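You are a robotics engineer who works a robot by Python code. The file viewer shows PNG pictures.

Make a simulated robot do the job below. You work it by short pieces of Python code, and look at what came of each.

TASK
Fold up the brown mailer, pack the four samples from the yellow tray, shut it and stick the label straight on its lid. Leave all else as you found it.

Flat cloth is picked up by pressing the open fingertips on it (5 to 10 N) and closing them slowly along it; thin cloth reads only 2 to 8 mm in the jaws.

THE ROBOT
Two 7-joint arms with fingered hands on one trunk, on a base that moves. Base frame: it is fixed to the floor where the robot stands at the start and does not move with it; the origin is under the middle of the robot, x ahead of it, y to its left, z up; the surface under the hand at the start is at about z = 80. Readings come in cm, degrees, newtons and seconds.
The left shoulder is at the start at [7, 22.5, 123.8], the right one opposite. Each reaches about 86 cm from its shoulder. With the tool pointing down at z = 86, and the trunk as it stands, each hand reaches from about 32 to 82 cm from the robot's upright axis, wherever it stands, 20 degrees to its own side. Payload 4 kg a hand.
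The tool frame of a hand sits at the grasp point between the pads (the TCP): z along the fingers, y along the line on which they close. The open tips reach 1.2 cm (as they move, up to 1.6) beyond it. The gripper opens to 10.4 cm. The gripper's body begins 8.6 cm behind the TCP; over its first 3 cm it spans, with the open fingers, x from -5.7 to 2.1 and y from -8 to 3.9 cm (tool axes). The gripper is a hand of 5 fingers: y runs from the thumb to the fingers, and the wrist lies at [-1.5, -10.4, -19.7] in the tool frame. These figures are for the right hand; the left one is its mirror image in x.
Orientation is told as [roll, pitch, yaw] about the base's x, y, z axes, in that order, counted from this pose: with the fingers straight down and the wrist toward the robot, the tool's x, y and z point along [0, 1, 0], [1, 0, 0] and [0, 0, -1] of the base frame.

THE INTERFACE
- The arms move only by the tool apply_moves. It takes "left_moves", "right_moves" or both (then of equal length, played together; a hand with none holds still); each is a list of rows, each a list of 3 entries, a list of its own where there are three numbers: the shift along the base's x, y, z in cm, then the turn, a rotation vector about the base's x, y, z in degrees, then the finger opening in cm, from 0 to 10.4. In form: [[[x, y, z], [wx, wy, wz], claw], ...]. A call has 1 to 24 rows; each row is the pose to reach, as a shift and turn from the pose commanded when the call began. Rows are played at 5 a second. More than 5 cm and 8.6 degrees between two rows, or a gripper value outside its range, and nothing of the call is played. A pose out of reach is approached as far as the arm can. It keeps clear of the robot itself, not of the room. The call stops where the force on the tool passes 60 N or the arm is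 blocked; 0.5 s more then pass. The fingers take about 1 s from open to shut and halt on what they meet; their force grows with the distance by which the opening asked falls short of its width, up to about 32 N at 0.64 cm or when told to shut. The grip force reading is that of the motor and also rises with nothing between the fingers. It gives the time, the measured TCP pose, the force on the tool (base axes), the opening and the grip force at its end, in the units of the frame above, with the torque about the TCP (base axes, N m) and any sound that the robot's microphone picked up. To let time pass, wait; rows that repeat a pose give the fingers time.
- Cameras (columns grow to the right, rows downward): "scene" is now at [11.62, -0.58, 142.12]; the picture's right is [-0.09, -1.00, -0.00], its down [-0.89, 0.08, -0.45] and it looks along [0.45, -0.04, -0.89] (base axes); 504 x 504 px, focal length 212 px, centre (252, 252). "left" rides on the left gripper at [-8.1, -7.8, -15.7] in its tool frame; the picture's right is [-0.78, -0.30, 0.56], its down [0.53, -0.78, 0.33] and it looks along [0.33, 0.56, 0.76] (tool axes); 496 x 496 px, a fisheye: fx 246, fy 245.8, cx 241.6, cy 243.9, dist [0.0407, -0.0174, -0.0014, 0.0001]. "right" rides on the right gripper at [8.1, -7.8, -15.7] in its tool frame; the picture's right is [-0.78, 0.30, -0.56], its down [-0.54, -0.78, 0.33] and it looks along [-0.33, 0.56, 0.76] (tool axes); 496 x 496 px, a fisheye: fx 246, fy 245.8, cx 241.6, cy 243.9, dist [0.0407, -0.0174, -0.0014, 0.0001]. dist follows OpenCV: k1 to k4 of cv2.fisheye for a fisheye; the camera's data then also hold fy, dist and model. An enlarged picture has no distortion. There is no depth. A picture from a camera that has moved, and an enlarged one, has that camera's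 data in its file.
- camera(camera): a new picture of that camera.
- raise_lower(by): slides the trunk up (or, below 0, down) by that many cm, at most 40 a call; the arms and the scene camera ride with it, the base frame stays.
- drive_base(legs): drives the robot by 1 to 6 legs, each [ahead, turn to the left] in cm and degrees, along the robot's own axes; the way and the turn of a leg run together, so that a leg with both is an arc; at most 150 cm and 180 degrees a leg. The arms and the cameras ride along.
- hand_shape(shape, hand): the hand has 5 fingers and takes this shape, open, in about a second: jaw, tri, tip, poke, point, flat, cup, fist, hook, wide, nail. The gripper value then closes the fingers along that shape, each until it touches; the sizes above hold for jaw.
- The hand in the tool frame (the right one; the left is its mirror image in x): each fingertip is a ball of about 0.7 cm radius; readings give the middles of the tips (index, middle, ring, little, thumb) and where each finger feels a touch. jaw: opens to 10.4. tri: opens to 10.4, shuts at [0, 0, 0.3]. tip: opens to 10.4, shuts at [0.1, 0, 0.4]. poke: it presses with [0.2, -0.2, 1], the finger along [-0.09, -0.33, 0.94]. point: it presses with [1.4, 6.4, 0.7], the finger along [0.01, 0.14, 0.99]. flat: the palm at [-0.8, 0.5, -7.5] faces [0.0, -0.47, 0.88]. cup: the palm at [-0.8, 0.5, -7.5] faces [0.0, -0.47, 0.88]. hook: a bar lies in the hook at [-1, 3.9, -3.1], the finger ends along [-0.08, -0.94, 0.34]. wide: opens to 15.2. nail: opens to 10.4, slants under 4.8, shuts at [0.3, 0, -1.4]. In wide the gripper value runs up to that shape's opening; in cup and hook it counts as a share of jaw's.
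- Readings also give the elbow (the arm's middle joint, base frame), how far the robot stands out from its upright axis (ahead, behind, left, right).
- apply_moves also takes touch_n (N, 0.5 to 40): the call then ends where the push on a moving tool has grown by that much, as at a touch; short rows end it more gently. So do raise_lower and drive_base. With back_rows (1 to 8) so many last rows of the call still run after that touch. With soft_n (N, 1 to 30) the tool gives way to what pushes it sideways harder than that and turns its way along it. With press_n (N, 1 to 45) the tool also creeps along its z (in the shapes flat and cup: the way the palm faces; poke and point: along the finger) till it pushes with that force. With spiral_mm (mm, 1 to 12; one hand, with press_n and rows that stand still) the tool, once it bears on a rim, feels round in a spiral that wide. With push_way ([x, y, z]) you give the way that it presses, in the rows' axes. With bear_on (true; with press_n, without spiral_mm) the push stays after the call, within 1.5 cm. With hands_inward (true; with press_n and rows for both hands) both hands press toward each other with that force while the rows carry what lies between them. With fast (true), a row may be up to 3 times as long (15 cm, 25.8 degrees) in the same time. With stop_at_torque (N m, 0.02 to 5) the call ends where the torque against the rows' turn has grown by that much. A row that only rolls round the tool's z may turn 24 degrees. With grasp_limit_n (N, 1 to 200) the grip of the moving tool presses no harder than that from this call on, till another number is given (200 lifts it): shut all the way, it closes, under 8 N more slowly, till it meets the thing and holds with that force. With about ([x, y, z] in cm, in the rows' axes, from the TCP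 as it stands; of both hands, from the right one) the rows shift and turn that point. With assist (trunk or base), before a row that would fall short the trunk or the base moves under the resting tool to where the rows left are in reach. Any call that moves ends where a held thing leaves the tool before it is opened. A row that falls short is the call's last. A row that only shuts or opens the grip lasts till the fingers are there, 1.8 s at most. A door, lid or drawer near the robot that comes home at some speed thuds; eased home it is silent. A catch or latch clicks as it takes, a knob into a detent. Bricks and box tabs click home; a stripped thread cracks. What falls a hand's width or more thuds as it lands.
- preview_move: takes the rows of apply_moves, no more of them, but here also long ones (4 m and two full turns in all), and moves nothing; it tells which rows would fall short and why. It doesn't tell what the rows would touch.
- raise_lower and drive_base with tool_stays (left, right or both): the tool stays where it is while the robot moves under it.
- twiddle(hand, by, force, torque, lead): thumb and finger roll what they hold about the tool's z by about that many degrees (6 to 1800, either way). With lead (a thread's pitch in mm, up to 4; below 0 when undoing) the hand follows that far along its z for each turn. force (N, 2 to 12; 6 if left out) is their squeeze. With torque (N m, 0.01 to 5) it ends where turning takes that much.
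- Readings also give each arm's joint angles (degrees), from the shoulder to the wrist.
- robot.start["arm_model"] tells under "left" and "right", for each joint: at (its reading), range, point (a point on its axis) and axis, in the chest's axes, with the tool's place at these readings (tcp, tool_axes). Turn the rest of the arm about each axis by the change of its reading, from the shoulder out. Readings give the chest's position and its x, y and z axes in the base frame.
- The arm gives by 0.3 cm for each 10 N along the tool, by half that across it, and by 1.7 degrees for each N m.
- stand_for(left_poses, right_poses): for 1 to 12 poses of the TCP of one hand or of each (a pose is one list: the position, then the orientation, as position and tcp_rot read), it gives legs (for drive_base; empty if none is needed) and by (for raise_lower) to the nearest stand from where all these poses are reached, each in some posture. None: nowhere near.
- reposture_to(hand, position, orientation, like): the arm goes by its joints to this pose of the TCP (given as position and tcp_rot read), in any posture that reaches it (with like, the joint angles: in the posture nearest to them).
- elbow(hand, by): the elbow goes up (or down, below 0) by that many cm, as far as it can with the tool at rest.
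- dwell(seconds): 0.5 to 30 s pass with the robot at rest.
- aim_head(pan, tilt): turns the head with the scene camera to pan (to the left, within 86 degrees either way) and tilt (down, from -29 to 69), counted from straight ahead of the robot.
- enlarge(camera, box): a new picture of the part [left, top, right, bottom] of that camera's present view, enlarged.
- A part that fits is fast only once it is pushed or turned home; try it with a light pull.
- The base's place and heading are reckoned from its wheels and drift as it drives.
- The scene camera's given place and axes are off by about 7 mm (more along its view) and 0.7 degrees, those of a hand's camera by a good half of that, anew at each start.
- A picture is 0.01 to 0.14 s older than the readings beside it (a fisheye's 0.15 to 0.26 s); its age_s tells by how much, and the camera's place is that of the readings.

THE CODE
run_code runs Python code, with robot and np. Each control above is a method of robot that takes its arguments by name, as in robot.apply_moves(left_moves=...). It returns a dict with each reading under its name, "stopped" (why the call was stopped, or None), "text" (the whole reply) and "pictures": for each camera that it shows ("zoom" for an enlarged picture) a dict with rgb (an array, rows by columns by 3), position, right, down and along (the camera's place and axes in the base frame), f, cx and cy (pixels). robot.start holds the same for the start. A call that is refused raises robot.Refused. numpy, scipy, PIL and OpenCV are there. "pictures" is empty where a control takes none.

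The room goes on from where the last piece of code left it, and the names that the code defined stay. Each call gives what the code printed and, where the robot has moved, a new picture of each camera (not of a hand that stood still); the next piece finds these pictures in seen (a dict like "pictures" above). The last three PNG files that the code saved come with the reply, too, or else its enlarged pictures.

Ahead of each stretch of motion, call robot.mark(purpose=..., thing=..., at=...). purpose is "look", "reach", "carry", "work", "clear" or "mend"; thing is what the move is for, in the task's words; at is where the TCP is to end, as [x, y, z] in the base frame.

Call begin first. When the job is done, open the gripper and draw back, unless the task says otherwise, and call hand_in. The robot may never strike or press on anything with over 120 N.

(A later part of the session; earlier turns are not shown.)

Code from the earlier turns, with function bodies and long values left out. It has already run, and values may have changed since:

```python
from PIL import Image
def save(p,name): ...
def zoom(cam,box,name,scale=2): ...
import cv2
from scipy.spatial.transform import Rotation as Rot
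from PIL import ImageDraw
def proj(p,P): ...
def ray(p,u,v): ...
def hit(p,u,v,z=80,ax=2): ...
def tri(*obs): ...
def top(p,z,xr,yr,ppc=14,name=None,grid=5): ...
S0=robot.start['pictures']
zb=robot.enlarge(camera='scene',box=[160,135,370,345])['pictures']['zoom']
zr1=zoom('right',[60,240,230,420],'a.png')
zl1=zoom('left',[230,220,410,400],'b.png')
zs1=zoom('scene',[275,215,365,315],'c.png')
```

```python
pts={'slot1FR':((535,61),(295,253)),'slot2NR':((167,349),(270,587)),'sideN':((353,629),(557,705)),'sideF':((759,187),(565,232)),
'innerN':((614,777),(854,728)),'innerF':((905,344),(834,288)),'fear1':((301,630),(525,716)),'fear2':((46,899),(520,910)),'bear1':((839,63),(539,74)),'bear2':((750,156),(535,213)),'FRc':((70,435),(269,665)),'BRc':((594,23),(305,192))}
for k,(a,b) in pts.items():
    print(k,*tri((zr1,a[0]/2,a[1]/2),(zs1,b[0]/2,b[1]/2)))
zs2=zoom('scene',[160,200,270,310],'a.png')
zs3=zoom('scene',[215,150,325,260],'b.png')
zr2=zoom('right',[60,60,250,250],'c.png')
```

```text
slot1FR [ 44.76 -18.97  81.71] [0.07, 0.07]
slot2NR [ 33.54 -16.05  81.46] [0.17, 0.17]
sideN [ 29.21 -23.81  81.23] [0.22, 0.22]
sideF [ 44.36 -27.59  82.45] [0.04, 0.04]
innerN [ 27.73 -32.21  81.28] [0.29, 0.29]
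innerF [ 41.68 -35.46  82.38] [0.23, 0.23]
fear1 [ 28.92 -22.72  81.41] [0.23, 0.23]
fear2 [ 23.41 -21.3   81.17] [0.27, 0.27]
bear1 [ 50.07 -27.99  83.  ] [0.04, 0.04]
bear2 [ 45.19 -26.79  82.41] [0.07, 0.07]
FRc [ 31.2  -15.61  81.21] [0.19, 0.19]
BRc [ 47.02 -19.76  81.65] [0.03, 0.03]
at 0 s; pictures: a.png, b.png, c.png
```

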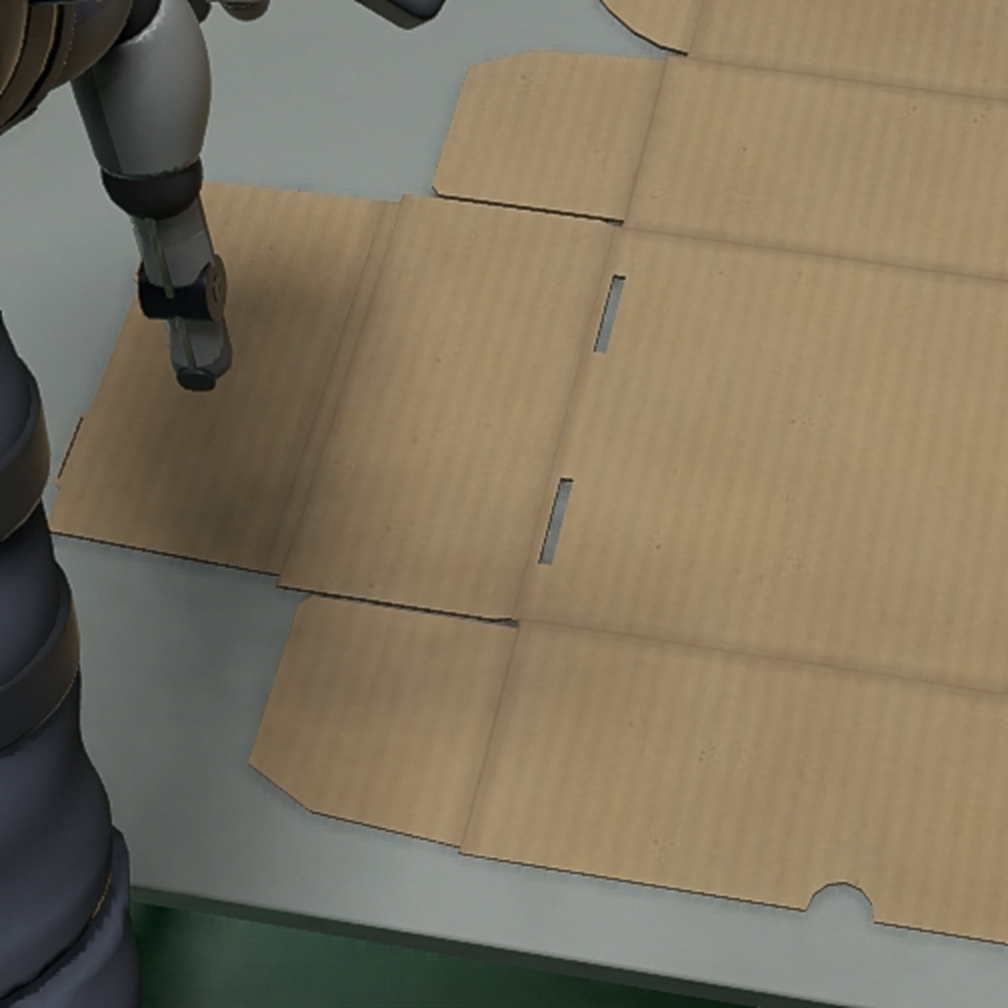

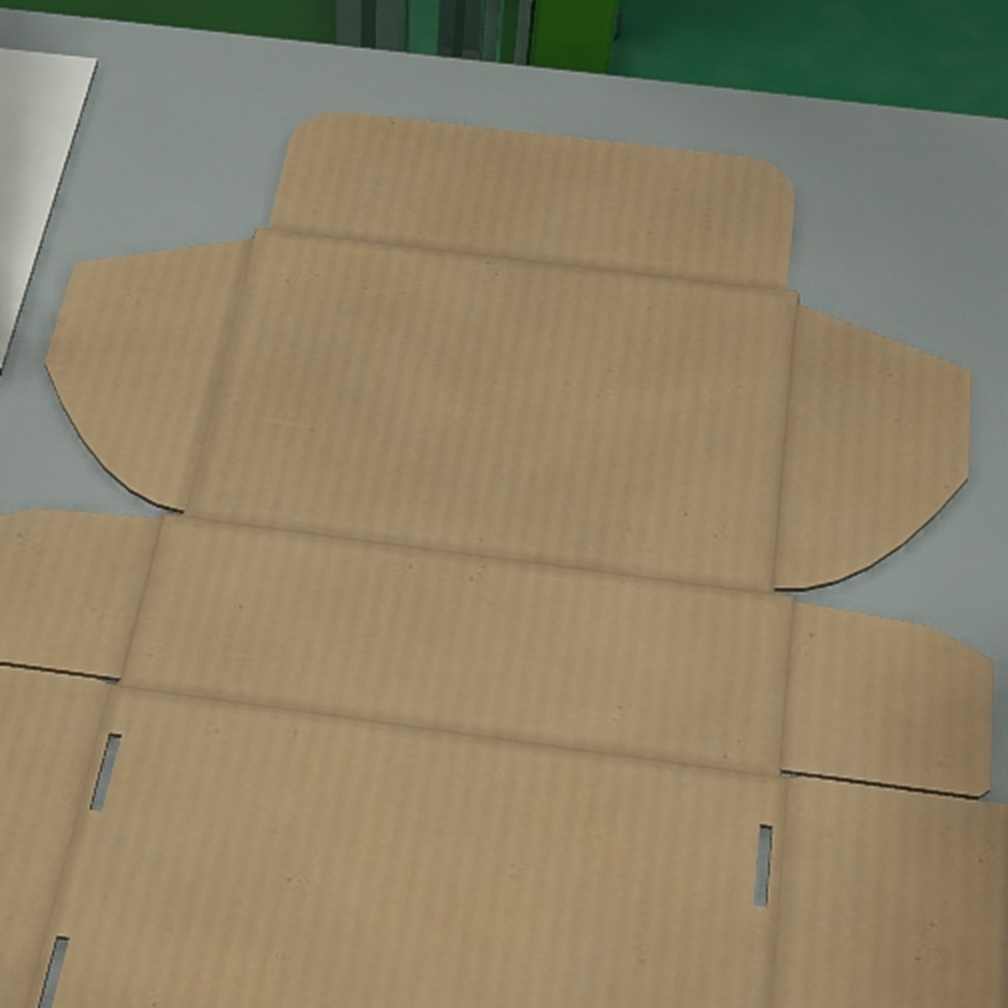

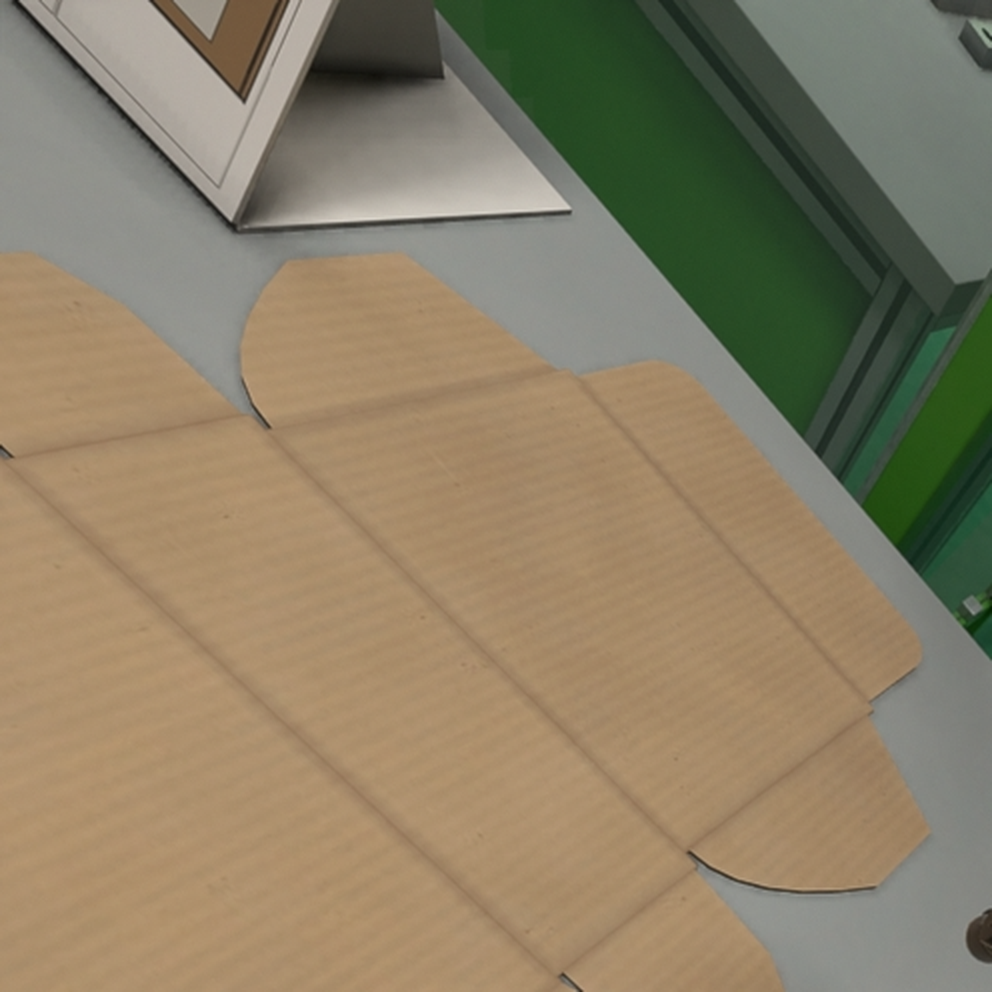

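```python
from scipy.optimize import least_squares
V={'R1':(zr1,'right'),'R2':(zr2,'right'),'L1':(zl1,'left'),'S1':(zs1,'scene'),'S2':(zs2,'scene'),'S3':(zs3,'scene')}
OB={
'f_rs1a':[('R1',535,61),('S1',295,253),('S3',772,825)],'f_rs1b':[('R1',526,53),('S1',282,252),('S3',760,824)],'f_rs1c':[('R1',441,119),('S1',274,339),('S3',754,904)],'f_rs1d':[('R1',451,127),('S1',289,342),('S3',767,907)],
'f_rs2a':[('R1',293,250),('S1',277,488)],'f_rs2b':[('R1',281,241),('S1',262,486)],'f_rs2c':[('R1',155,338),('S1',254,584)],'f_rs2d':[('R1',167,349),('S1',270,587)],
'f_ls1a':[('L1',513,87),('S2',625,276),('S3',121,734)],'f_ls1b':[('L1',498,92),('S2',613,275),('S3',109,733)],'f_ls1c':[('L1',527,181),('S2',594,351),('S3',90,809)],'f_ls1d':[('L1',544,178),('S2',606,353),('S3',102,811)],
'f_ls2a':[('L1',581,340),('S2',561,478)],'f_ls2b':[('L1',598,336),('S2',573,479)],'f_ls2c':[('L1',620,454),('S2',538,562)],'f_ls2d':[('L1',638,451),('S2',552,565)],
'f_BL':[('L1',473,33),('S2',624,220),('S3',119,678),('R2',12,456)],'f_FL':[('L1',645,547),('S2',518,627)],
'f_FR':[('R1',70,435),('S1',269,665)],'f_BR':[('R1',594,23),('S1',305,192),('R2',562,973),('S3',781,771)],
'rsideN':[('R1',353,629),('S1',557,705)],'rsideF':[('R1',759,187),('S1',565,232)],'rinN':[('R1',614,777),('S1',854,728)],'rinF':[('R1',905,344),('S1',834,288)],
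'rfe1':[('R1',301,630),('S1',525,716)],'rfe2':[('R1',46,899),('S1',520,910)],'rbe1':[('R1',839,63),('S1',539,74)],'rbe2':[('R1',750,156),('S1',535,213)],
'rtab1':[('R1',879,392),('S1',842,341)],'rtab2':[('R1',671,707),('S1',857,663)],
'lbe1':[('L1',287,99),('S2',438,193)],'lbe2':[('L1',271,92),('S2',432,186)],'lsideF':[('L1',252,114),('S2',402,195)],'lsideN':[('L1',346,573),('S2',276,585)],
'lfe1':[('L1',379,590),('S2',297,605)],'lfe2':[('L1',427,812),('S2',249,764)],'lfe3':[('L1',530,868),('S2',310,811)],'fwL':[('L1',763,904),('S2',459,852)],
'ltab1':[('L1',95,449),('S2',82,417)],'ltab2':[('L1',101,517),('S2',59,477)],
'lidBL':[('R2',270,428),('S3',184,511),('S2',688,52)],'lidBR':[('R2',688,851),('S3',774,589)],'wL1':[('R2',287,261),('S3',45,363)],'wL2':[('R2',404,253),('S3',74,266)],
'wR1':[('R2',876,887),('S3',968,478)],'wR2':[('R2',931,831),('S3',970,372)],'lidFR':[('R2',874,712),('S3',799,293)],'lidFL':[('R2',566,369),('S3',255,229)],'bwR':[('R2',697,868),('S3',793,597)],
'board':[('R2',571,211),('S3',97,59)]}
def corr(p,e):
    q=dict(p); A=np.array([p['right'],p['down'],p['along']]).T
    U,_,Vt=np.linalg.svd(A); A=U@Vt
    q['position']=np.asarray(p['position'])+A@e[:3]
    B=A@Rot.from_rotvec(np.radians(e[3:6])).as_matrix()
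    q['right'],q['down'],q['along']=B.T; return q
names=list(OB); cams=['scene','left','right']
X0=np.array([tri(*[(V[v][0],u/2,w/2) for v,u,w in OB[n]])[0] for n in names])
sig={'scene':np.array([.4,.4,.7,.45,.45,.45]),'left':np.array([.25,.25,.4,.25,.25,.25]),'right':np.array([.25,.25,.4,.25,.25,.25])}
def res(x):
    E={c:x[6*i:6*i+6] for i,c in enumerate(cams)}; zf=x[18]; X=x[19:].reshape(-1,3)
    Q={k:corr(p,E[c]) for k,(p,c) in V.items()}; r=[]
    for n,P in zip(names,X):
        for v,u,w in OB[n]: r+=list((proj(Q[v],P)-[u/2,w/2])/0.6)
        if n.startswith('f_'): r.append((P[2]-zf)/0.03)
    for c in cams: r+=list(E[c]/sig[c])
    return np.array(r)
s=least_squares(res,np.r_[np.zeros(18),80.5,X0.ravel()],loss='soft_l1')
print(s.cost,s.x[:18].reshape(3,6),s.x[18])
E={c:s.x[6*i:6*i+6] for i,c in enumerate(cams)}
XX=dict(zip(names,s.x[19:].reshape(-1,3)))
C=(XX['f_BL']+XX['f_FL']+XX['f_FR']+XX['f_BR'])/4
dv=XX['f_BL']+XX['f_FL']-XX['f_FR']-XX['f_BR']; ang=np.degrees(np.arctan2(-dv[0],dv[1])); print(C,ang)
Rb=Rot.from_euler('z',ang,degrees=True).as_matrix()
for n in names: print(n,Rb.T@(XX[n]-C))
```

```text
17.788836009903356 [[-0.42  0.03 -0.17  0.1  -0.12  0.58]
 [ 0.22  0.    0.13 -0.02 -0.01 -0.04]
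 [ 0.08 -0.06 -0.19  0.15  0.05 -0.02]] 80.48520434407637
[42.71 -5.31 80.48] -14.928906744004825
f_rs1a [  6.03 -12.38   0.01]
f_rs1b [  6.01 -11.96   0.  ]
f_rs1c [  2.66 -11.96   0.  ]
f_rs1d [  2.63 -12.41   0.01]
f_rs2a [ -2.6  -12.39   0.01]
f_rs2b [ -2.61 -11.95   0.  ]
f_rs2c [ -5.98 -11.95   0.01]
f_rs2d [ -6.02 -12.4    0.02]
f_ls1a [ 6.02 11.98  0.01]
f_ls1b [ 6.01 12.45  0.  ]
f_ls1c [ 2.66 12.44  0.  ]
f_ls1d [ 2.63 11.96  0.01]
f_ls2a [-2.65 12.43  0.  ]
f_ls2b [-2.63 11.96  0.01]
f_ls2c [-6.   12.42  0.01]
f_ls2d [-6.   11.93  0.  ]
f_BL [ 8.48 12.61  0.  ]
f_FL [-8.48 12.55  0.01]
f_FR [ -8.46 -12.59  -0.  ]
f_BR [  8.46 -12.57  -0.  ]
rsideN [ -8.28 -21.24  -0.17]
rsideF [  8.26 -21.24   0.01]
rinN [ -7.55 -29.95  -0.17]
rinF [  7.71 -30.04  -0.23]
rfe1 [ -8.85 -20.22   0.04]
rfe2 [-14.67 -20.22  -0.06]
rbe1 [ 14.48 -20.23   0.12]
rbe2 [  8.87 -20.22   0.01]
rtab1 [  5.57 -30.11   0.04]
rtab2 [ -5.51 -30.13  -0.03]
lbe1 [ 7.94 19.51  0.96]
lbe2 [ 9.58 20.68 -1.17]
lsideF [ 8.62 21.49 -0.6 ]
lsideN [-8.35 21.18  0.1 ]
lfe1 [-8.93 20.27  0.02]
lfe2 [-14.71  20.22   0.02]
lfe3 [-15.94  17.75   0.04]
fwL [-16.48  12.53   0.1 ]
ltab1 [-3.18 30.01  0.22]
ltab2 [-5.62 30.02  0.22]
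lidBL [16.72 11.77  0.03]
lidBR [ 16.72 -11.75  -0.04]
wL1 [23.44 19.08  0.01]
wL2 [29.29 19.22 -0.19]
wR1 [ 23.39 -19.07   0.04]
wR2 [ 29.25 -19.06  -0.11]
lidFR [ 32.77 -11.81  -0.39]
lidFL [32.45 11.84 -0.09]
bwR [ 16.6  -12.55  -0.27]
board [41.8  21.03 -0.09]
at 0 s; pictures: none, as the robot has not moved
```

```python
R0=np.array([[0,1,0],[1,0,0],[0,0,-1.]]).T
def RM(rpy): return Rot.from_euler('xyz',rpy,degrees=True).as_matrix()@R0
def RPY(R): return Rot.from_matrix(R@R0.T).as_euler('xyz',degrees=True)
AM=robot.start['arm_model']
def fk(h,q):
    m=AM[h]; R=np.eye(3); t=np.zeros(3); P=[]
    for i in range(7):
        a=np.array(m['axis'][i]); p=np.array(m['point'][i]); P.append(R@p+t)
        Ri=Rot.from_rotvec(a/np.linalg.norm(a)*np.radians(q[i]-m['at'][i])).as_matrix()
        t=R@(p-Ri@p)+t; R=R@Ri
    return R@np.array(m['tcp'])+t, R@np.array(m['tool_axes']).T, np.array(P)
def ik(h,p,R,q0=None):
    m=AM[h]; lo,hi=np.array(m['range']).T
    if q0 is None: q0=np.array([40,50,-50,110,45 if h=='right' else -45,-60,40 if h=='right' else -40.])
    q0=np.clip(q0,lo+1.1,hi-1.1)
    def r(q):
        a,B,P=fk(h,q); return np.r_[a-p,Rot.from_matrix(B@R.T).as_rotvec()*30,0.02*((q-(lo+hi)/2)/((hi-lo)/2))**4*5]
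    s=least_squares(r,q0,bounds=(lo+1,hi-1)); return s.x,np.linalg.norm(s.fun[:6]),fk(h,s.x)[2][3]
for dz in (0,8):
  for h,p,o in [('right',(36,-3,81),(0,-20,0)),('right',(40,-3,81),(0,-20,0)),('left',(53,13,81),(0,0,-20)),('right',(53,-23,81),(0,0,90)),('right',(53,-23,81),(-25,0,90)),('right',(53,-23,81),(0,0,-90)),('right',(66,-13,81),(0,0,90)),('left',(53,35,81),(0,0,-90)),('right',(53,-4,86),(0,0,90))]:
    q,e,el=ik(h,np.array(p)-[0,0,123.8+dz],RM(o)); print(dz,h,p,o,q.round(0),round(e,2),el+[0,0,123.8+dz])
T=[hit(corr(S0['scene'],E['scene']),u,v,80.3) for u,v in [(46,274),(180,298),(330,322),(222,153),(380,170),(365,230),(440,237),(370,317),(458,322)]]
for t in T: print(t,Rb.T@(t-C))
```

```text
0 right (36, -3, 81) (0, -20, 0) [-11.  16. -54. 120. -48. -69.  60.] 0.0 [  1.86 -29.8   91.97]
0 right (40, -3, 81) (0, -20, 0) [ -5.  15. -52. 117. -42. -68.  58.] 0.0 [  5.21 -29.25  91.49]
0 left (53, 13, 81) (0, 0, -20) [ 39.  39. -64. 102.  28. -57.  42.] 0.0 [ 24.3   42.07 103.53]
0 right (53, -23, 81) (0, 0, 90) [ 46.  43. -57.  73.  97. -69. -77.] 0.0 [ 25.83 -43.72 106.87]
0 right (53, -23, 81) (-25, 0, 90) [ 24.  48. -39.  92.  81. -51. -83.] 0.0 [ 17.87 -46.02 103.29]
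0 right (53, -23, 81) (0, 0, -90) [  72.   27. -105.   81.   59.  -98.  152.] 0.0 [ 35.73 -35.69 114.19]
0 right (66, -13, 81) (0, 0, 90) [  67.    3.  -45.    7.   83.  -74. -100.] 0.52 [ 37.85 -22.98 111.97]
0 left (53, 35, 81) (0, 0, -90) [ 46.  49. -54.  59. 104. -76. -94.] 0.0 [ 24.49  46.15 108.7 ]
0 right (53, -4, 86) (0, 0, 90) [ 56.  27. -68.  80.  87. -63. -50.] 0.0 [ 32.26 -36.07 107.39]
8 right (36, -3, 81) (0, -20, 0) [ -8.  18. -58. 105. -52. -63.  76.] 0.0 [  3.76 -31.01 100.02]
8 right (40, -3, 81) (0, -20, 0) [ -2.  17. -57. 102. -47. -62.  74.] 0.0 [  6.84 -30.49  99.73]
8 left (53, 13, 81) (0, 0, -20) [ 27.  32. -56.  89.  21. -49.  34.] 0.0 [ 21.24  38.59 106.68]
8 right (53, -23, 81) (0, 0, 90) [ 39.  34. -52.  58.  92. -67. -88.] 0.0 [ 25.83 -39.8  110.88]
8 right (53, -23, 81) (-25, 0, 90) [ 19.  39. -36.  79.  81. -49. -96.] 0.0 [ 17.32 -42.3  107.45]
8 right (53, -23, 81) (0, 0, -90) [ 22.  -4. -13.  68. -35. -99. 100.] 0.0 [ 21.3  -19.69 102.13]
8 right (66, -13, 81) (0, 0, 90) [  60.    3.  -46.    7.   85.  -66. -105.] 3.21 [ 36.29 -22.83 116.51]
8 left (53, 35, 81) (0, 0, -90) [  42.   38.  -48.   42.   98.  -76. -106.] 0.0 [ 26.14  41.64 112.82]
8 right (53, -4, 86) (0, 0, 90) [ 47.  22. -65.  70.  83. -60. -60.] 0.0 [ 30.54 -33.41 111.35]
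[41.11 62.32 80.3 ] [-18.98  64.93  -0.18]
[29.43 19.98 80.3 ] [-19.36  21.02  -0.18]
[ 18.55 -22.35  80.3 ] [-18.96 -22.69  -0.18]
[90.99  5.69 80.3 ] [43.82 23.07 -0.18]
[ 74.41 -57.61  80.3 ] [ 44.1  -42.37  -0.18]
[ 47.18 -42.14  80.3 ] [ 13.8  -34.43  -0.18]
[ 42.   -66.28  80.3 ] [ 15.02 -59.09  -0.18]
[ 18.81 -33.93  80.3 ] [-15.72 -33.81  -0.18]
[ 15.18 -57.84  80.3 ] [-13.08 -57.84  -0.18]
at 0 s; pictures: none, as the robot has not moved
```

```python
ST=dict(robot.start)
def upd(r,show=True):
    for k,v in r.items():
        if k not in('pictures',): ST[k]=v
    if show: print(r['text'])
    return r
robot.mark(purpose='reach',thing='brown mailer',at=[29,-38,98.4])
r=upd(robot.drive_base(legs=[[-6,-15.1]]),False); print(r['stopped'])
r=upd(robot.aim_head(pan=5,tilt=58),False)
r=upd(robot.hand_shape(shape='nail',hand='right'))
```

```text
None
clock: 3.7
left_position: [40.97, 3.12, 99.16]
left_tcp_rot: [0.0, 0.1, -14.9]
left_ft_force: [-0.3, 0.6, -0.5]
left_ft_torque: [-0.04, 0.0, 0.01]
left_gripper_width: 10.34
left_gripper_force: 0.1
left_shape: jaw
left_fingertips: [[-0.62, 5.8, 0.34], [1.02, 5.99, 0.38], [2.78, 5.98, -0.02], [4.25, 5.73, -1.93], [-0.07, -5.79, 0.15]]
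left_joint angles: [16.3, -2.5, -13.8, 134.9, -7.9, -115.1, 8.7]
left_elbow: [17.03, 15.91, 92.59]
right_position: [27.26, -37.93, 98.38]
right_tcp_rot: [0.2, 0.0, -15.1]
right_ft_force: [0.5, 0.1, -0.3]
right_ft_torque: [-0.02, 0.0, -0.01]
right_gripper_width: 10.3
right_gripper_force: 0.2
right_shape: nail
right_fingertips: [[-0.01, 5.8, 0.27], [-0.86, -0.31, -4.32], [-2.49, -0.85, -5.03], [-3.53, -0.89, -5.5], [-0.06, -5.87, 0.16]]
right_joint angles: [50.6, 82.0, -62.1, 138.9, 45.5, -67.4, 63.8]
right_elbow: [-7.8, -55.59, 120.58]
trunk travel left (down, up): [-73.3, 20.7]
robot x, y, heading: [-5.24, 0.74, -14.6]
stands out: [52.1, 27.0, 30.8, 61.9]
chest position: [-5.84, 0.68, 123.88]
chest axes: [[0.9665, -0.2567, -0.0001], [0.2567, 0.9665, 0.0001], [0.0, -0.0002, 1.0]]
head pan, tilt: [5.0, 58.0]
at 4 s; pictures: scene, right, left
```

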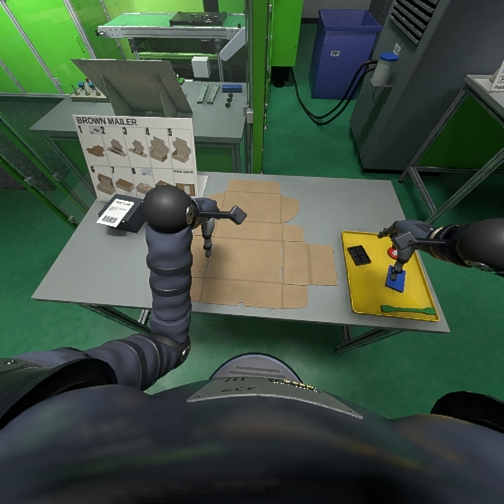

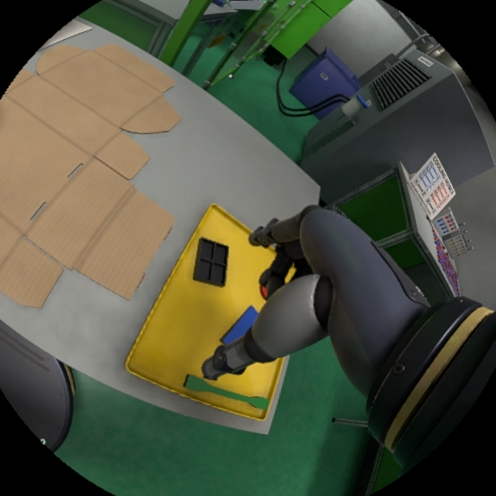

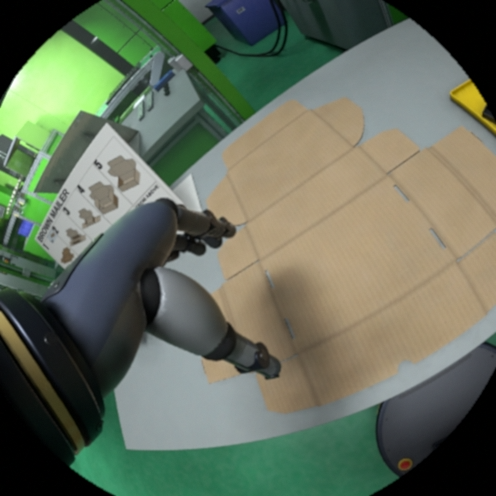

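```python
zd=zoom('scene',[85,180,160,255],'a.png')
zoom('scene',[365,205,445,285],'b.png')
zoom('right',[180,200,330,400],'c.png')
```

```text
at 4 s; pictures: a.png, b.png, c.png
```

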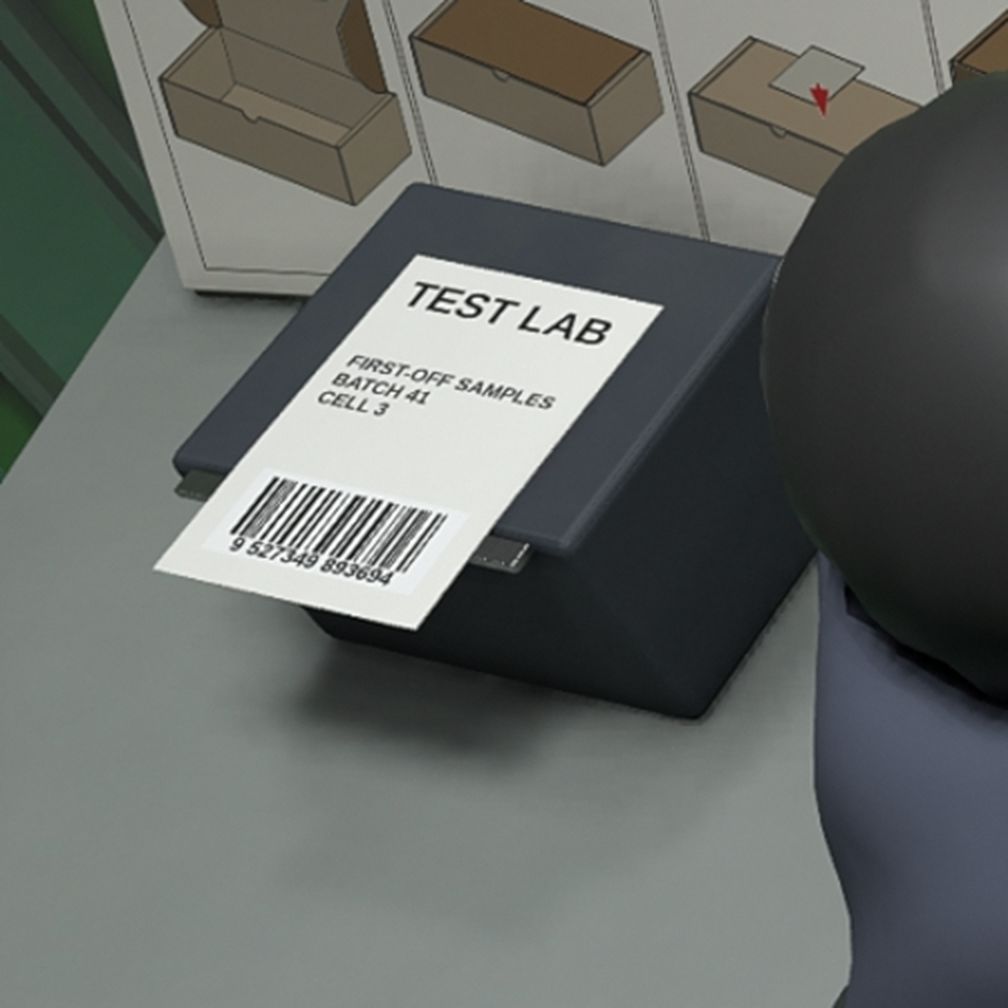

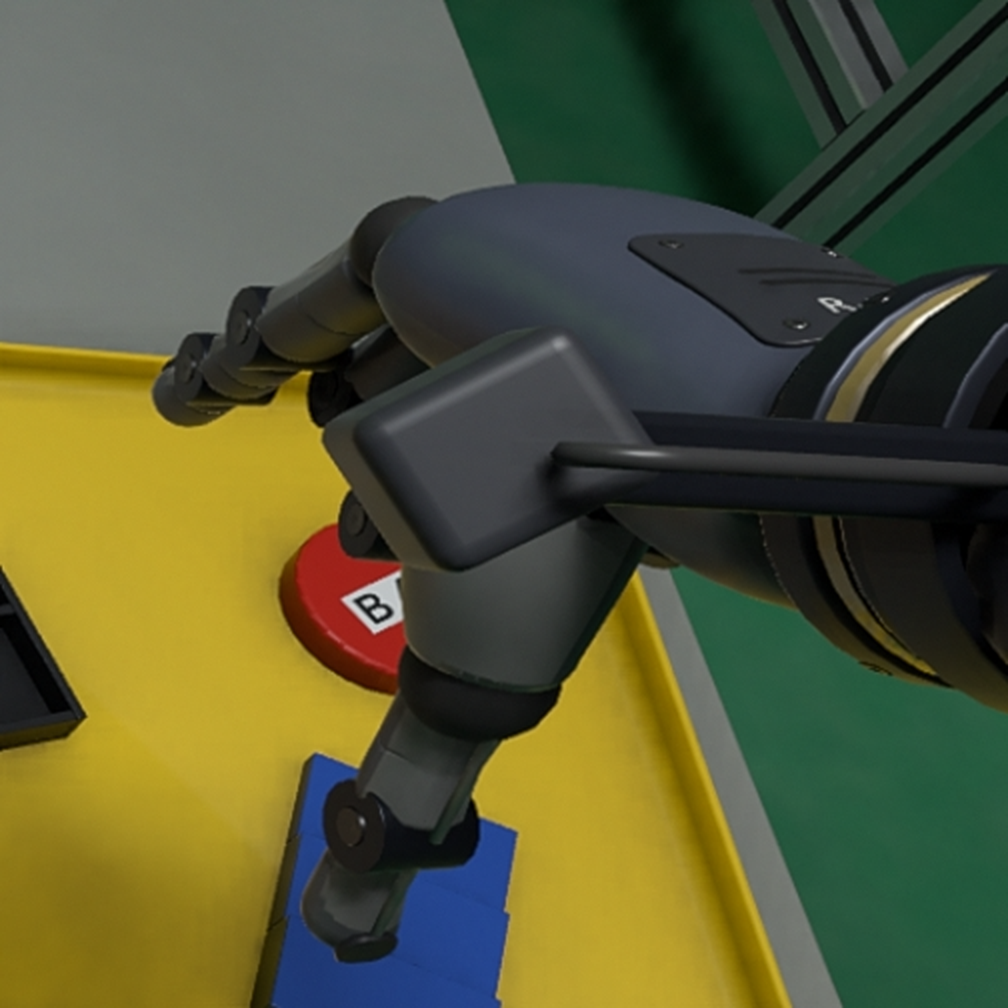

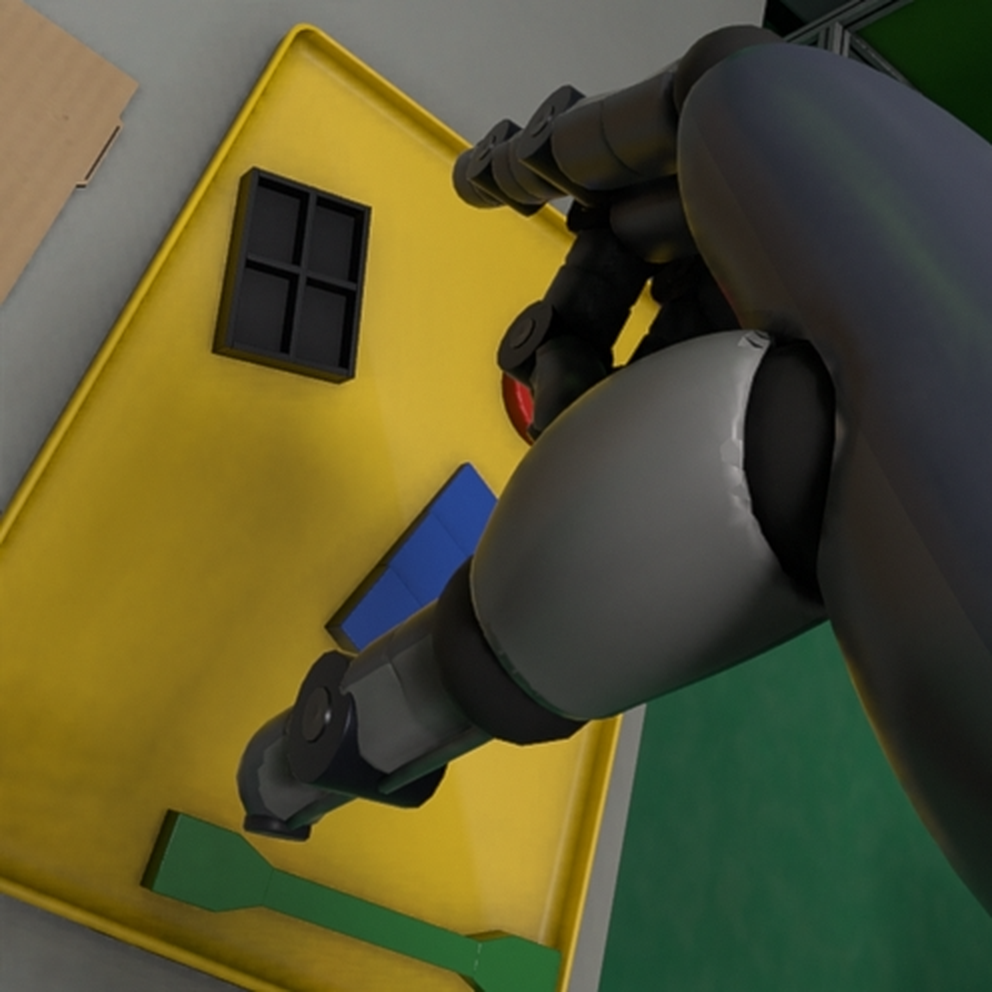

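```python
O=np.array([C[0],C[1],0.])
def W(p): return O+np.asarray(p,float)@Rb.T
def B(p): return (np.asarray(p,float)-O)@Rb
def bcam(p,c):
    q=corr(p,E[c]); q['position']=B(q['position'])
    for k in('right','down','along'): q[k]=q[k]@Rb
    return q
def zoomb(cam,box,name=None,scale=2):
    p=robot.enlarge(camera=cam,box=[int(b) for b in box])['pictures']['zoom']
    if name:
        im=Image.fromarray(np.asarray(p['rgb']).astype('uint8'))
        im.resize((int(im.width*scale),int(im.height*scale)),Image.LANCZOS).save(name)
    return bcam(p,cam)
def now(cam): return bcam(robot.camera(camera=cam)['pictures'][cam],cam)
def look(cam,P,rad,name=None,scale=2):
    p=now(cam); c=proj(p,P); d=np.linalg.norm(np.asarray(P)-p['position']); r=max(p['f']*rad/d,20)
    n=p['rgb'].shape[0]
    r=min(r,n/2-1); c=np.clip(c,r,n-r)
    return zoomb(cam,[c[0]-r,c[1]-r,c[0]+r,c[1]+r],name,scale)
pa=look('scene',[0,-8,80.4],25); top(pa,80.4,(-22,22),(-35,15),20,'a.png')
pl=look('left',[0,2,80.4],25); top(pl,80.4,(-22,22),(-25,25),20,'b.png')
pr=look('right',[0,-18,80.4],20); top(pr,80.4,(-22,22),(-40,10),20,'c.png')
```

```text
at 4 s; pictures: a.png, b.png, c.png
```

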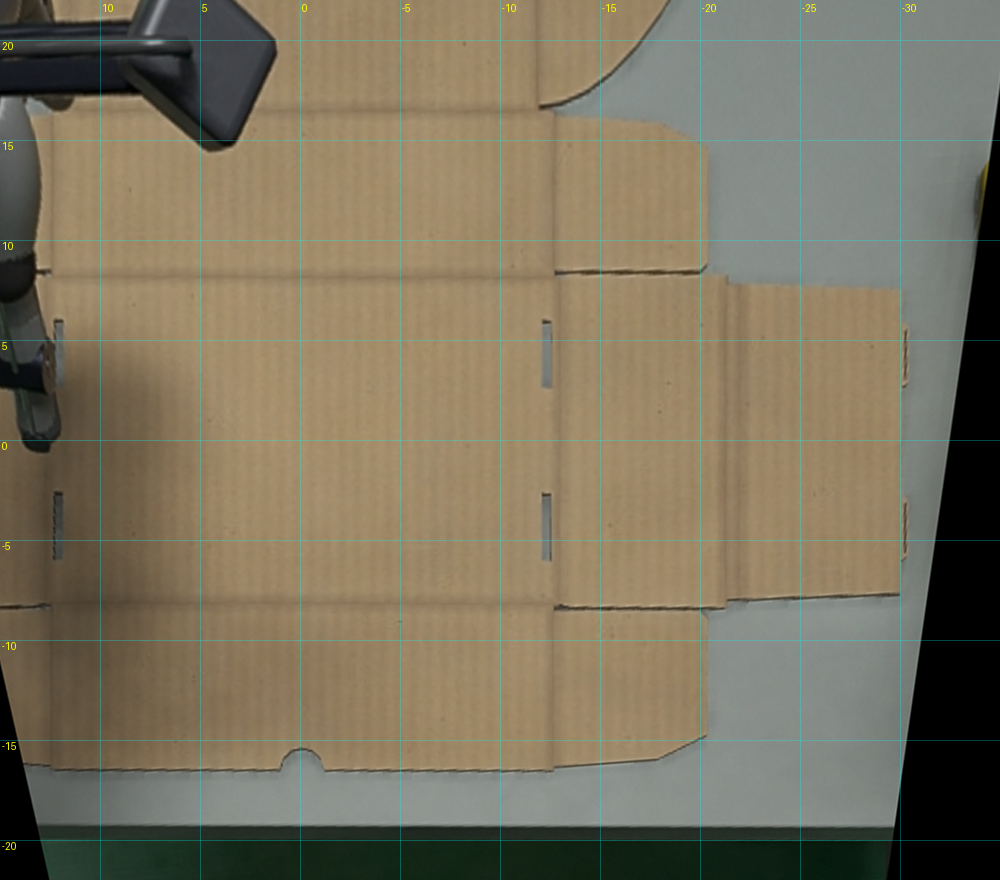

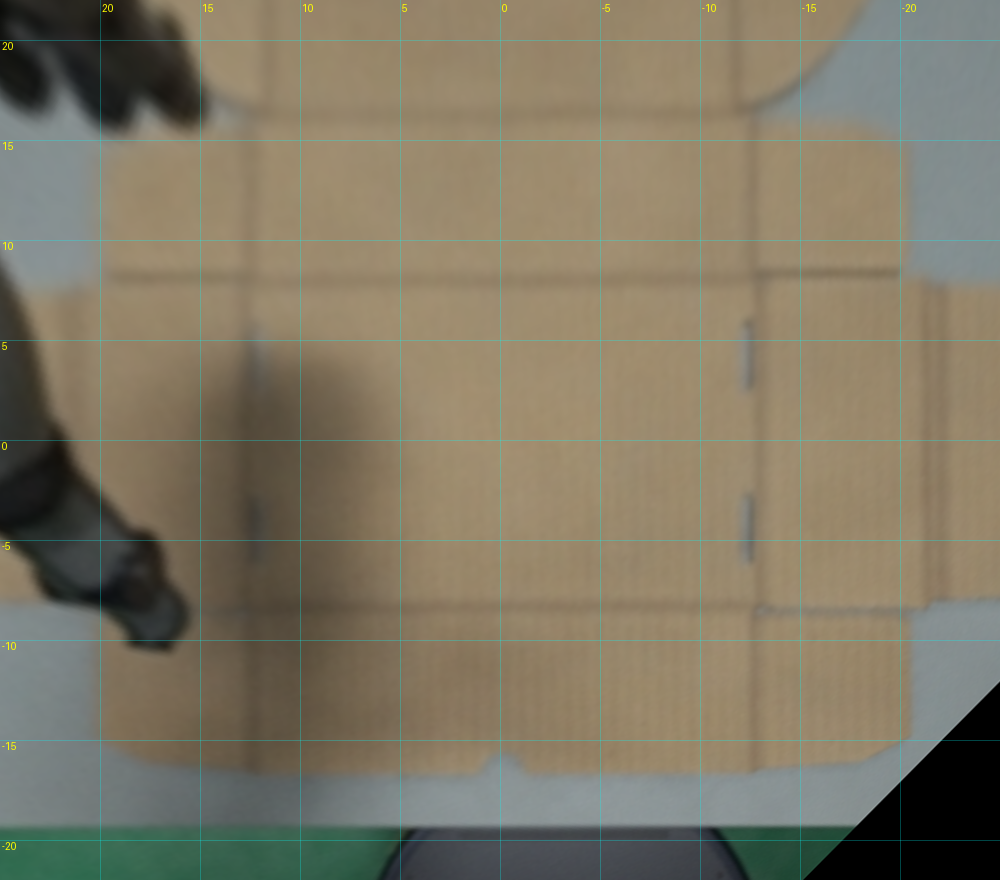

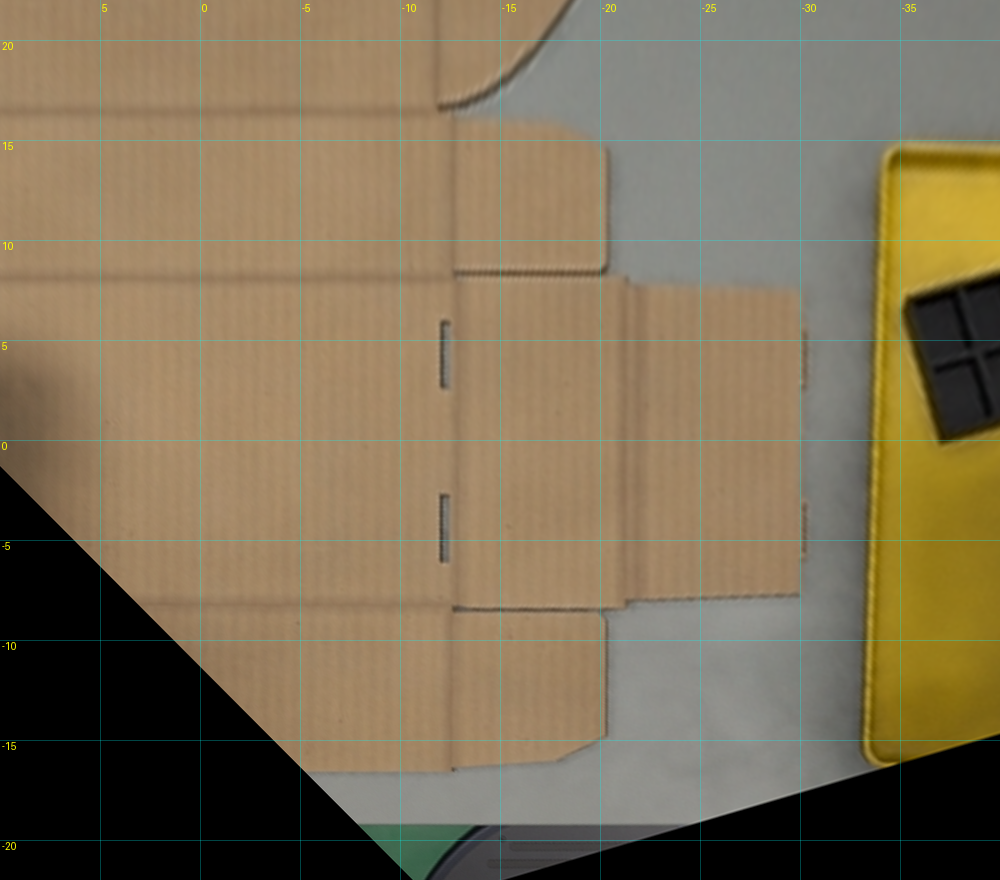

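```python
from scipy.interpolate import PchipInterpolator
from scipy.spatial.transform import Slerp
OPEN={'left':10.4,'right':10.4}
def pose(h): return B(ST[h+'_position']), Rb.T@RM(ST[h+'_tcp_rot'])
def tips(h):
    p,R=pose(h); return p+np.array(ST[h+'_fingertips'])@R.T
def asR(o): 
    o=np.asarray(o,float); return o if o.shape==(3,3) else RM(o)
def mkpath(h,wps,step,astep,start=None):
    p,R=start if start is not None else pose(h)
    P=[p];Rs=[R];G=[OPEN[h]]
    for w in wps:
        P.append(np.asarray(w[0],float) if w[0] is not None else P[-1]); Rs.append(asR(w[1]) if len(w)>1 and w[1] is not None else Rs[-1]); G.append(w[2] if len(w)>2 and w[2] is not None else G[-1])
    t=[0]
    for i in range(1,len(P)):
        st=wps[i-1][3] if len(wps[i-1])>3 else step
        t.append(t[-1]+max(np.linalg.norm(P[i]-P[i-1])/st,np.degrees(Rot.from_matrix(Rs[i]@Rs[i-1].T).magnitude())/astep,abs(G[i]-G[i-1])/2.5,0.05))
    return np.array(t),np.array(P),Rot.from_matrix(np.array(Rs)),np.array(G)
def sample(path,n):
    t,P,Rs,G=path; s=np.minimum(np.linspace(0,t[-1],n+1)[1:],t[-1])
    pp=PchipInterpolator(t,P)(s) if len(t)>2 else np.array([np.interp(s,t,P[:,k]) for k in range(3)]).T
    return pp,Slerp(t,Rs)(s).as_matrix(),np.interp(s,t,G)
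def torows(p0,R0_,pp,RR,gg):
    return [[[float(x) for x in Rb@(p-p0)],[float(x) for x in Rb@Rot.from_matrix(R@R0_.T).as_rotvec(degrees=True)],float(g)] for p,R,g in zip(pp,RR,gg)]
def brief(r,hs=('left','right')):
    print('t',r.get('clock'),'stopped:',r['stopped'])
    for h in hs:
        p,R=pose(h); print(' ',h,p,RPY(R).round(1),'F',np.array(ST[h+'_ft_force'])@Rb,'T',np.array(ST[h+'_ft_torque'])@Rb,'w',ST[h+'_gripper_width'],'gf',ST[h+'_gripper_force'],'q',np.round(ST[h+'_joint angles']))
    skip=('clock','_position','_tcp_rot','_ft_force:','_ft_torque:','_gripper_','_shape','_fingertips:','_joint angles','_elbow','trunk travel','robot x','stands out','chest ','head pan')
    for l in r['text'].split('\n'):
        if not any(k in l[:26] for k in skip): print('  |',l)
def go(left=None,right=None,step=3.5,astep=7,preview=False,hold=0,quiet=False,start={},**kw):
    H={h:w for h,w in(('left',left),('right',right)) if w}
    paths={h:mkpath(h,w,step,astep,start.get(h)) for h,w in H.items()}
    n=max(int(np.ceil(p[0][-1]-1e-6)) for p in paths.values())
    while True:
        S={h:sample(p,n) for h,p in paths.items()}; ok=True
        for h,(pp,RR,gg) in S.items():
            if np.linalg.norm(np.diff(np.vstack([paths[h][1][0],pp]),axis=0),axis=1).max()>4.8: ok=False
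        if ok: break
        n+=1
    if hold: S={h:tuple(np.concatenate([a]+[a[-1:]]*hold) for a in s) for h,s in S.items()}; n+=hold
    base={h:(paths[h][1][0],paths[h][2][0].as_matrix()) for h in H}
    if preview:
        idx=np.unique(np.linspace(0,n-1,min(n,24)).round().astype(int))
        r=robot.preview_move(**{h+'_moves':torows(*pose(h),*[a[idx] for a in S[h]]) for h in H}); print(n,'rows;',r['text']); return r
    nch=int(np.ceil(n/24)); bounds=np.linspace(0,n,nch+1).round().astype(int)
    for a,b in zip(bounds[:-1],bounds[1:]):
        r=robot.apply_moves(**{h+'_moves':torows(*base[h],*[x[a:b] for x in S[h]]) for h in H},**kw); upd(r,False)
        for h in H: OPEN[h]=float(S[h][2][b-1]); base[h]=(S[h][0][b-1],S[h][1][b-1]); CMD[h]=base[h]
        if r['stopped']:
            for h in H: CMD[h]=pose(h)
            break
        if b<n and not quiet: brief(r,list(H))
    if not quiet: brief(r)
    return r
CMD={}
def mark(purpose,thing,at): robot.mark(purpose=purpose,thing=thing,at=[round(float(x),1) for x in W(at)])
brief(r)
Lw=[([2,8,84],[0,0,-35],1.5)]
Rw=[([-13,-22,92],[0,-10,0],5),([-15.8,-10.5,84],[0,-20,0],3.2)]
r=go(Lw,Rw,preview=True)
```

```text
t 3.7 stopped: None
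  left [-3.86  7.7  99.16] [0.  0.1 0. ] F [-0.44  0.5  -0.5 ] T [-0.04 -0.01  0.01] w 10.34 gf 0.1 q [  16.   -2.  -14.  135.   -8. -115.    9.]
  right [ -6.53 -35.5   98.38] [ 0.2  0.  -0.2] F [ 0.46  0.23 -0.3 ] T [-0.02 -0.01 -0.01] w 10.3 gf 0.2 q [ 51.  82. -62. 139.  46. -67.  64.]
9 rows; right hand would fall short: row 2, 3, 4, 5, 6, 7, 8, 9 (row 2: joint 4 at its end (1 is at the shoulder); short by 3.4 cm and 2.0 degrees; another posture of the arm reaches the last pose; with assist the robot looks for a place from which the rows are in reach)
left fingertips at the last pose, as now bent (base frame): [[50.0, -2.8, 83.8], [51.3, -1.8, 83.7], [52.7, -0.8, 84.1], [53.6, 0.4, 86.0], [42.9, 6.5, 83.9]]
right fingertips at the last pose, as now bent (base frame): [[30.1, -12.8, 85.8], [22.8, -11.8, 88.0], [21.7, -13.2, 88.5], [21.1, -14.1, 89.0], [19.5, -10.0, 81.9]]
at 4 s; pictures: scene
```

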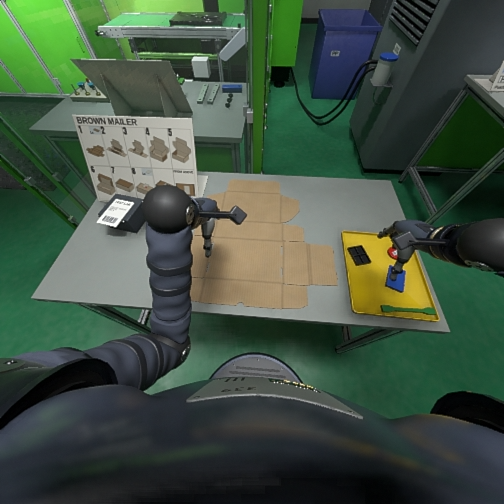

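```python
Rw=[([-7,-24,89],[0,-4,0],6),([-15.8,-10.5,84],[0,-20,0],3.2)]
r=go(Lw,Rw,preview=True)
Rw2=[([-7,-24,89],[0,-4,0],6),([-15.8,-10.5,84],[0,-12,0],3.2)]
r=go(Lw,Rw2,preview=True)
```

```text
10 rows; every row is in reach
left fingertips at the last pose, as now bent (base frame): [[50.0, -2.8, 83.8], [51.3, -1.8, 83.7], [52.7, -0.8, 84.1], [53.6, 0.4, 86.0], [42.9, 6.5, 83.9]]
right fingertips at the last pose, as now bent (base frame): [[30.1, -12.8, 85.8], [22.8, -11.8, 88.0], [21.7, -13.2, 88.5], [21.1, -14.1, 89.0], [19.5, -10.0, 81.9]]
10 rows; every row is in reach
left fingertips at the last pose, as now bent (base frame): [[50.0, -2.8, 83.8], [51.3, -1.8, 83.7], [52.7, -0.8, 84.1], [53.6, 0.4, 86.0], [42.9, 6.5, 83.9]]
right fingertips at the last pose, as now bent (base frame): [[30.3, -12.9, 85.0], [23.4, -12.0, 88.2], [22.4, -13.3, 88.8], [21.8, -14.3, 89.4], [19.2, -9.9, 82.7]]
at 4 s; pictures: scene
```

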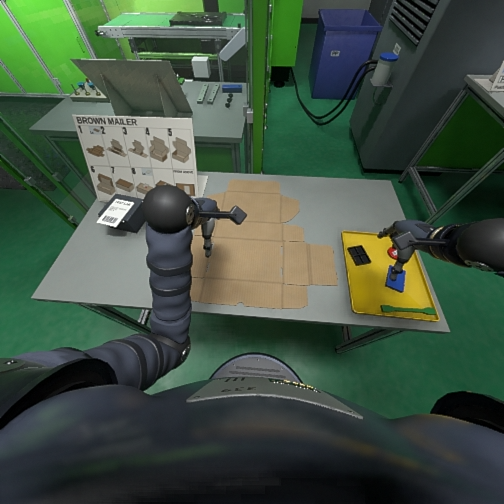

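```python
mark('reach','brown mailer',[-15.8,-10.5,82.5])
r=go([([2,8,82.6],[0,0,-35],1.5)],[([-7,-24,89],[0,-4,0],6),([-15.8,-10.5,82.8],[0,-12,0],3.2)])
r=go([([2,8,81.0],None,1.5)],None,step=0.6,touch_n=4)
print(tips('left')); print(tips('right')); print(ST['right_fingertips'])
look('left',pose('right')[0],8,'a.png'); look('right',pose('right')[0],6,'b.png');
```

```text
t 6.2 stopped: None
  left [ 1.95  8.21 82.58] [ -0.1   0.2 -35.2] F [ 0.1   0.03 -0.2 ] T [-0.03  0.01 -0.04] w 1.91 gf 13.3 q [ 12.  21. -19. 106.  31. -74. -10.]
  right [-15.88 -10.46  82.83] [ -0.3 -12.   -0.1] F [ 0.77 -0.93  0.1 ] T [-0.03 -0.02 -0.02] w 3.21 gf 0.1 q [  27.   27.  -92.  129.  -23. -101.   87.]
  | left joints allow a turn about the tool's z of: [190.0, -70.0]
  | right joints allow a turn about the tool's z of: [60.0, -120.0]
t 7.6 stopped: stopped in row 3 (left hand): the force on the tool changed by as much as was asked; the commanded pose now lies on the row's line, as far along as the tool got
  left [ 2.03  7.82 81.46] [  0.    0.1 -35. ] F [ 0.55 -1.3   0.4 ] T [ 0.01 -0.02  0.03] w 1.45 gf 0.1 q [ 11.  20. -19. 105.  31. -72. -11.]
  right [-15.78 -10.46  82.86] [ -0.3 -11.8   0.1] F [0.23 1.1  0.5 ] T [-0.    0.01  0.  ] w 3.19 gf 0.0 q [  27.   28.  -91.  129.  -23. -101.   87.]
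  | left joints allow a turn about the tool's z of: [190.0, -70.0]
  | stopped in row 3 (left hand): the force on the tool changed by as much as was asked; the commanded pose now lies on the row's line, as far along as the tool got
[[ 2.95  6.41 80.97]
 [ 3.92  7.87 81.01]
 [ 4.77  9.21 81.48]
 [ 5.89 10.18 82.7 ]
 [ 0.77  8.78 81.24]]
[[-13.83 -10.3   84.71]
 [-17.17 -11.35  87.4 ]
 [-17.58 -12.96  88.09]
 [-17.77 -14.01  88.81]
 [-18.45 -10.19  83.84]]
[[0.15, 2.29, -1.41], [-0.91, -0.43, -4.72], [-2.52, -0.7, -5.48], [-3.57, -0.74, -6.21], [0.27, -2.41, -1.51]]
at 8 s; pictures: scene, right, left, a.png, b.png
```

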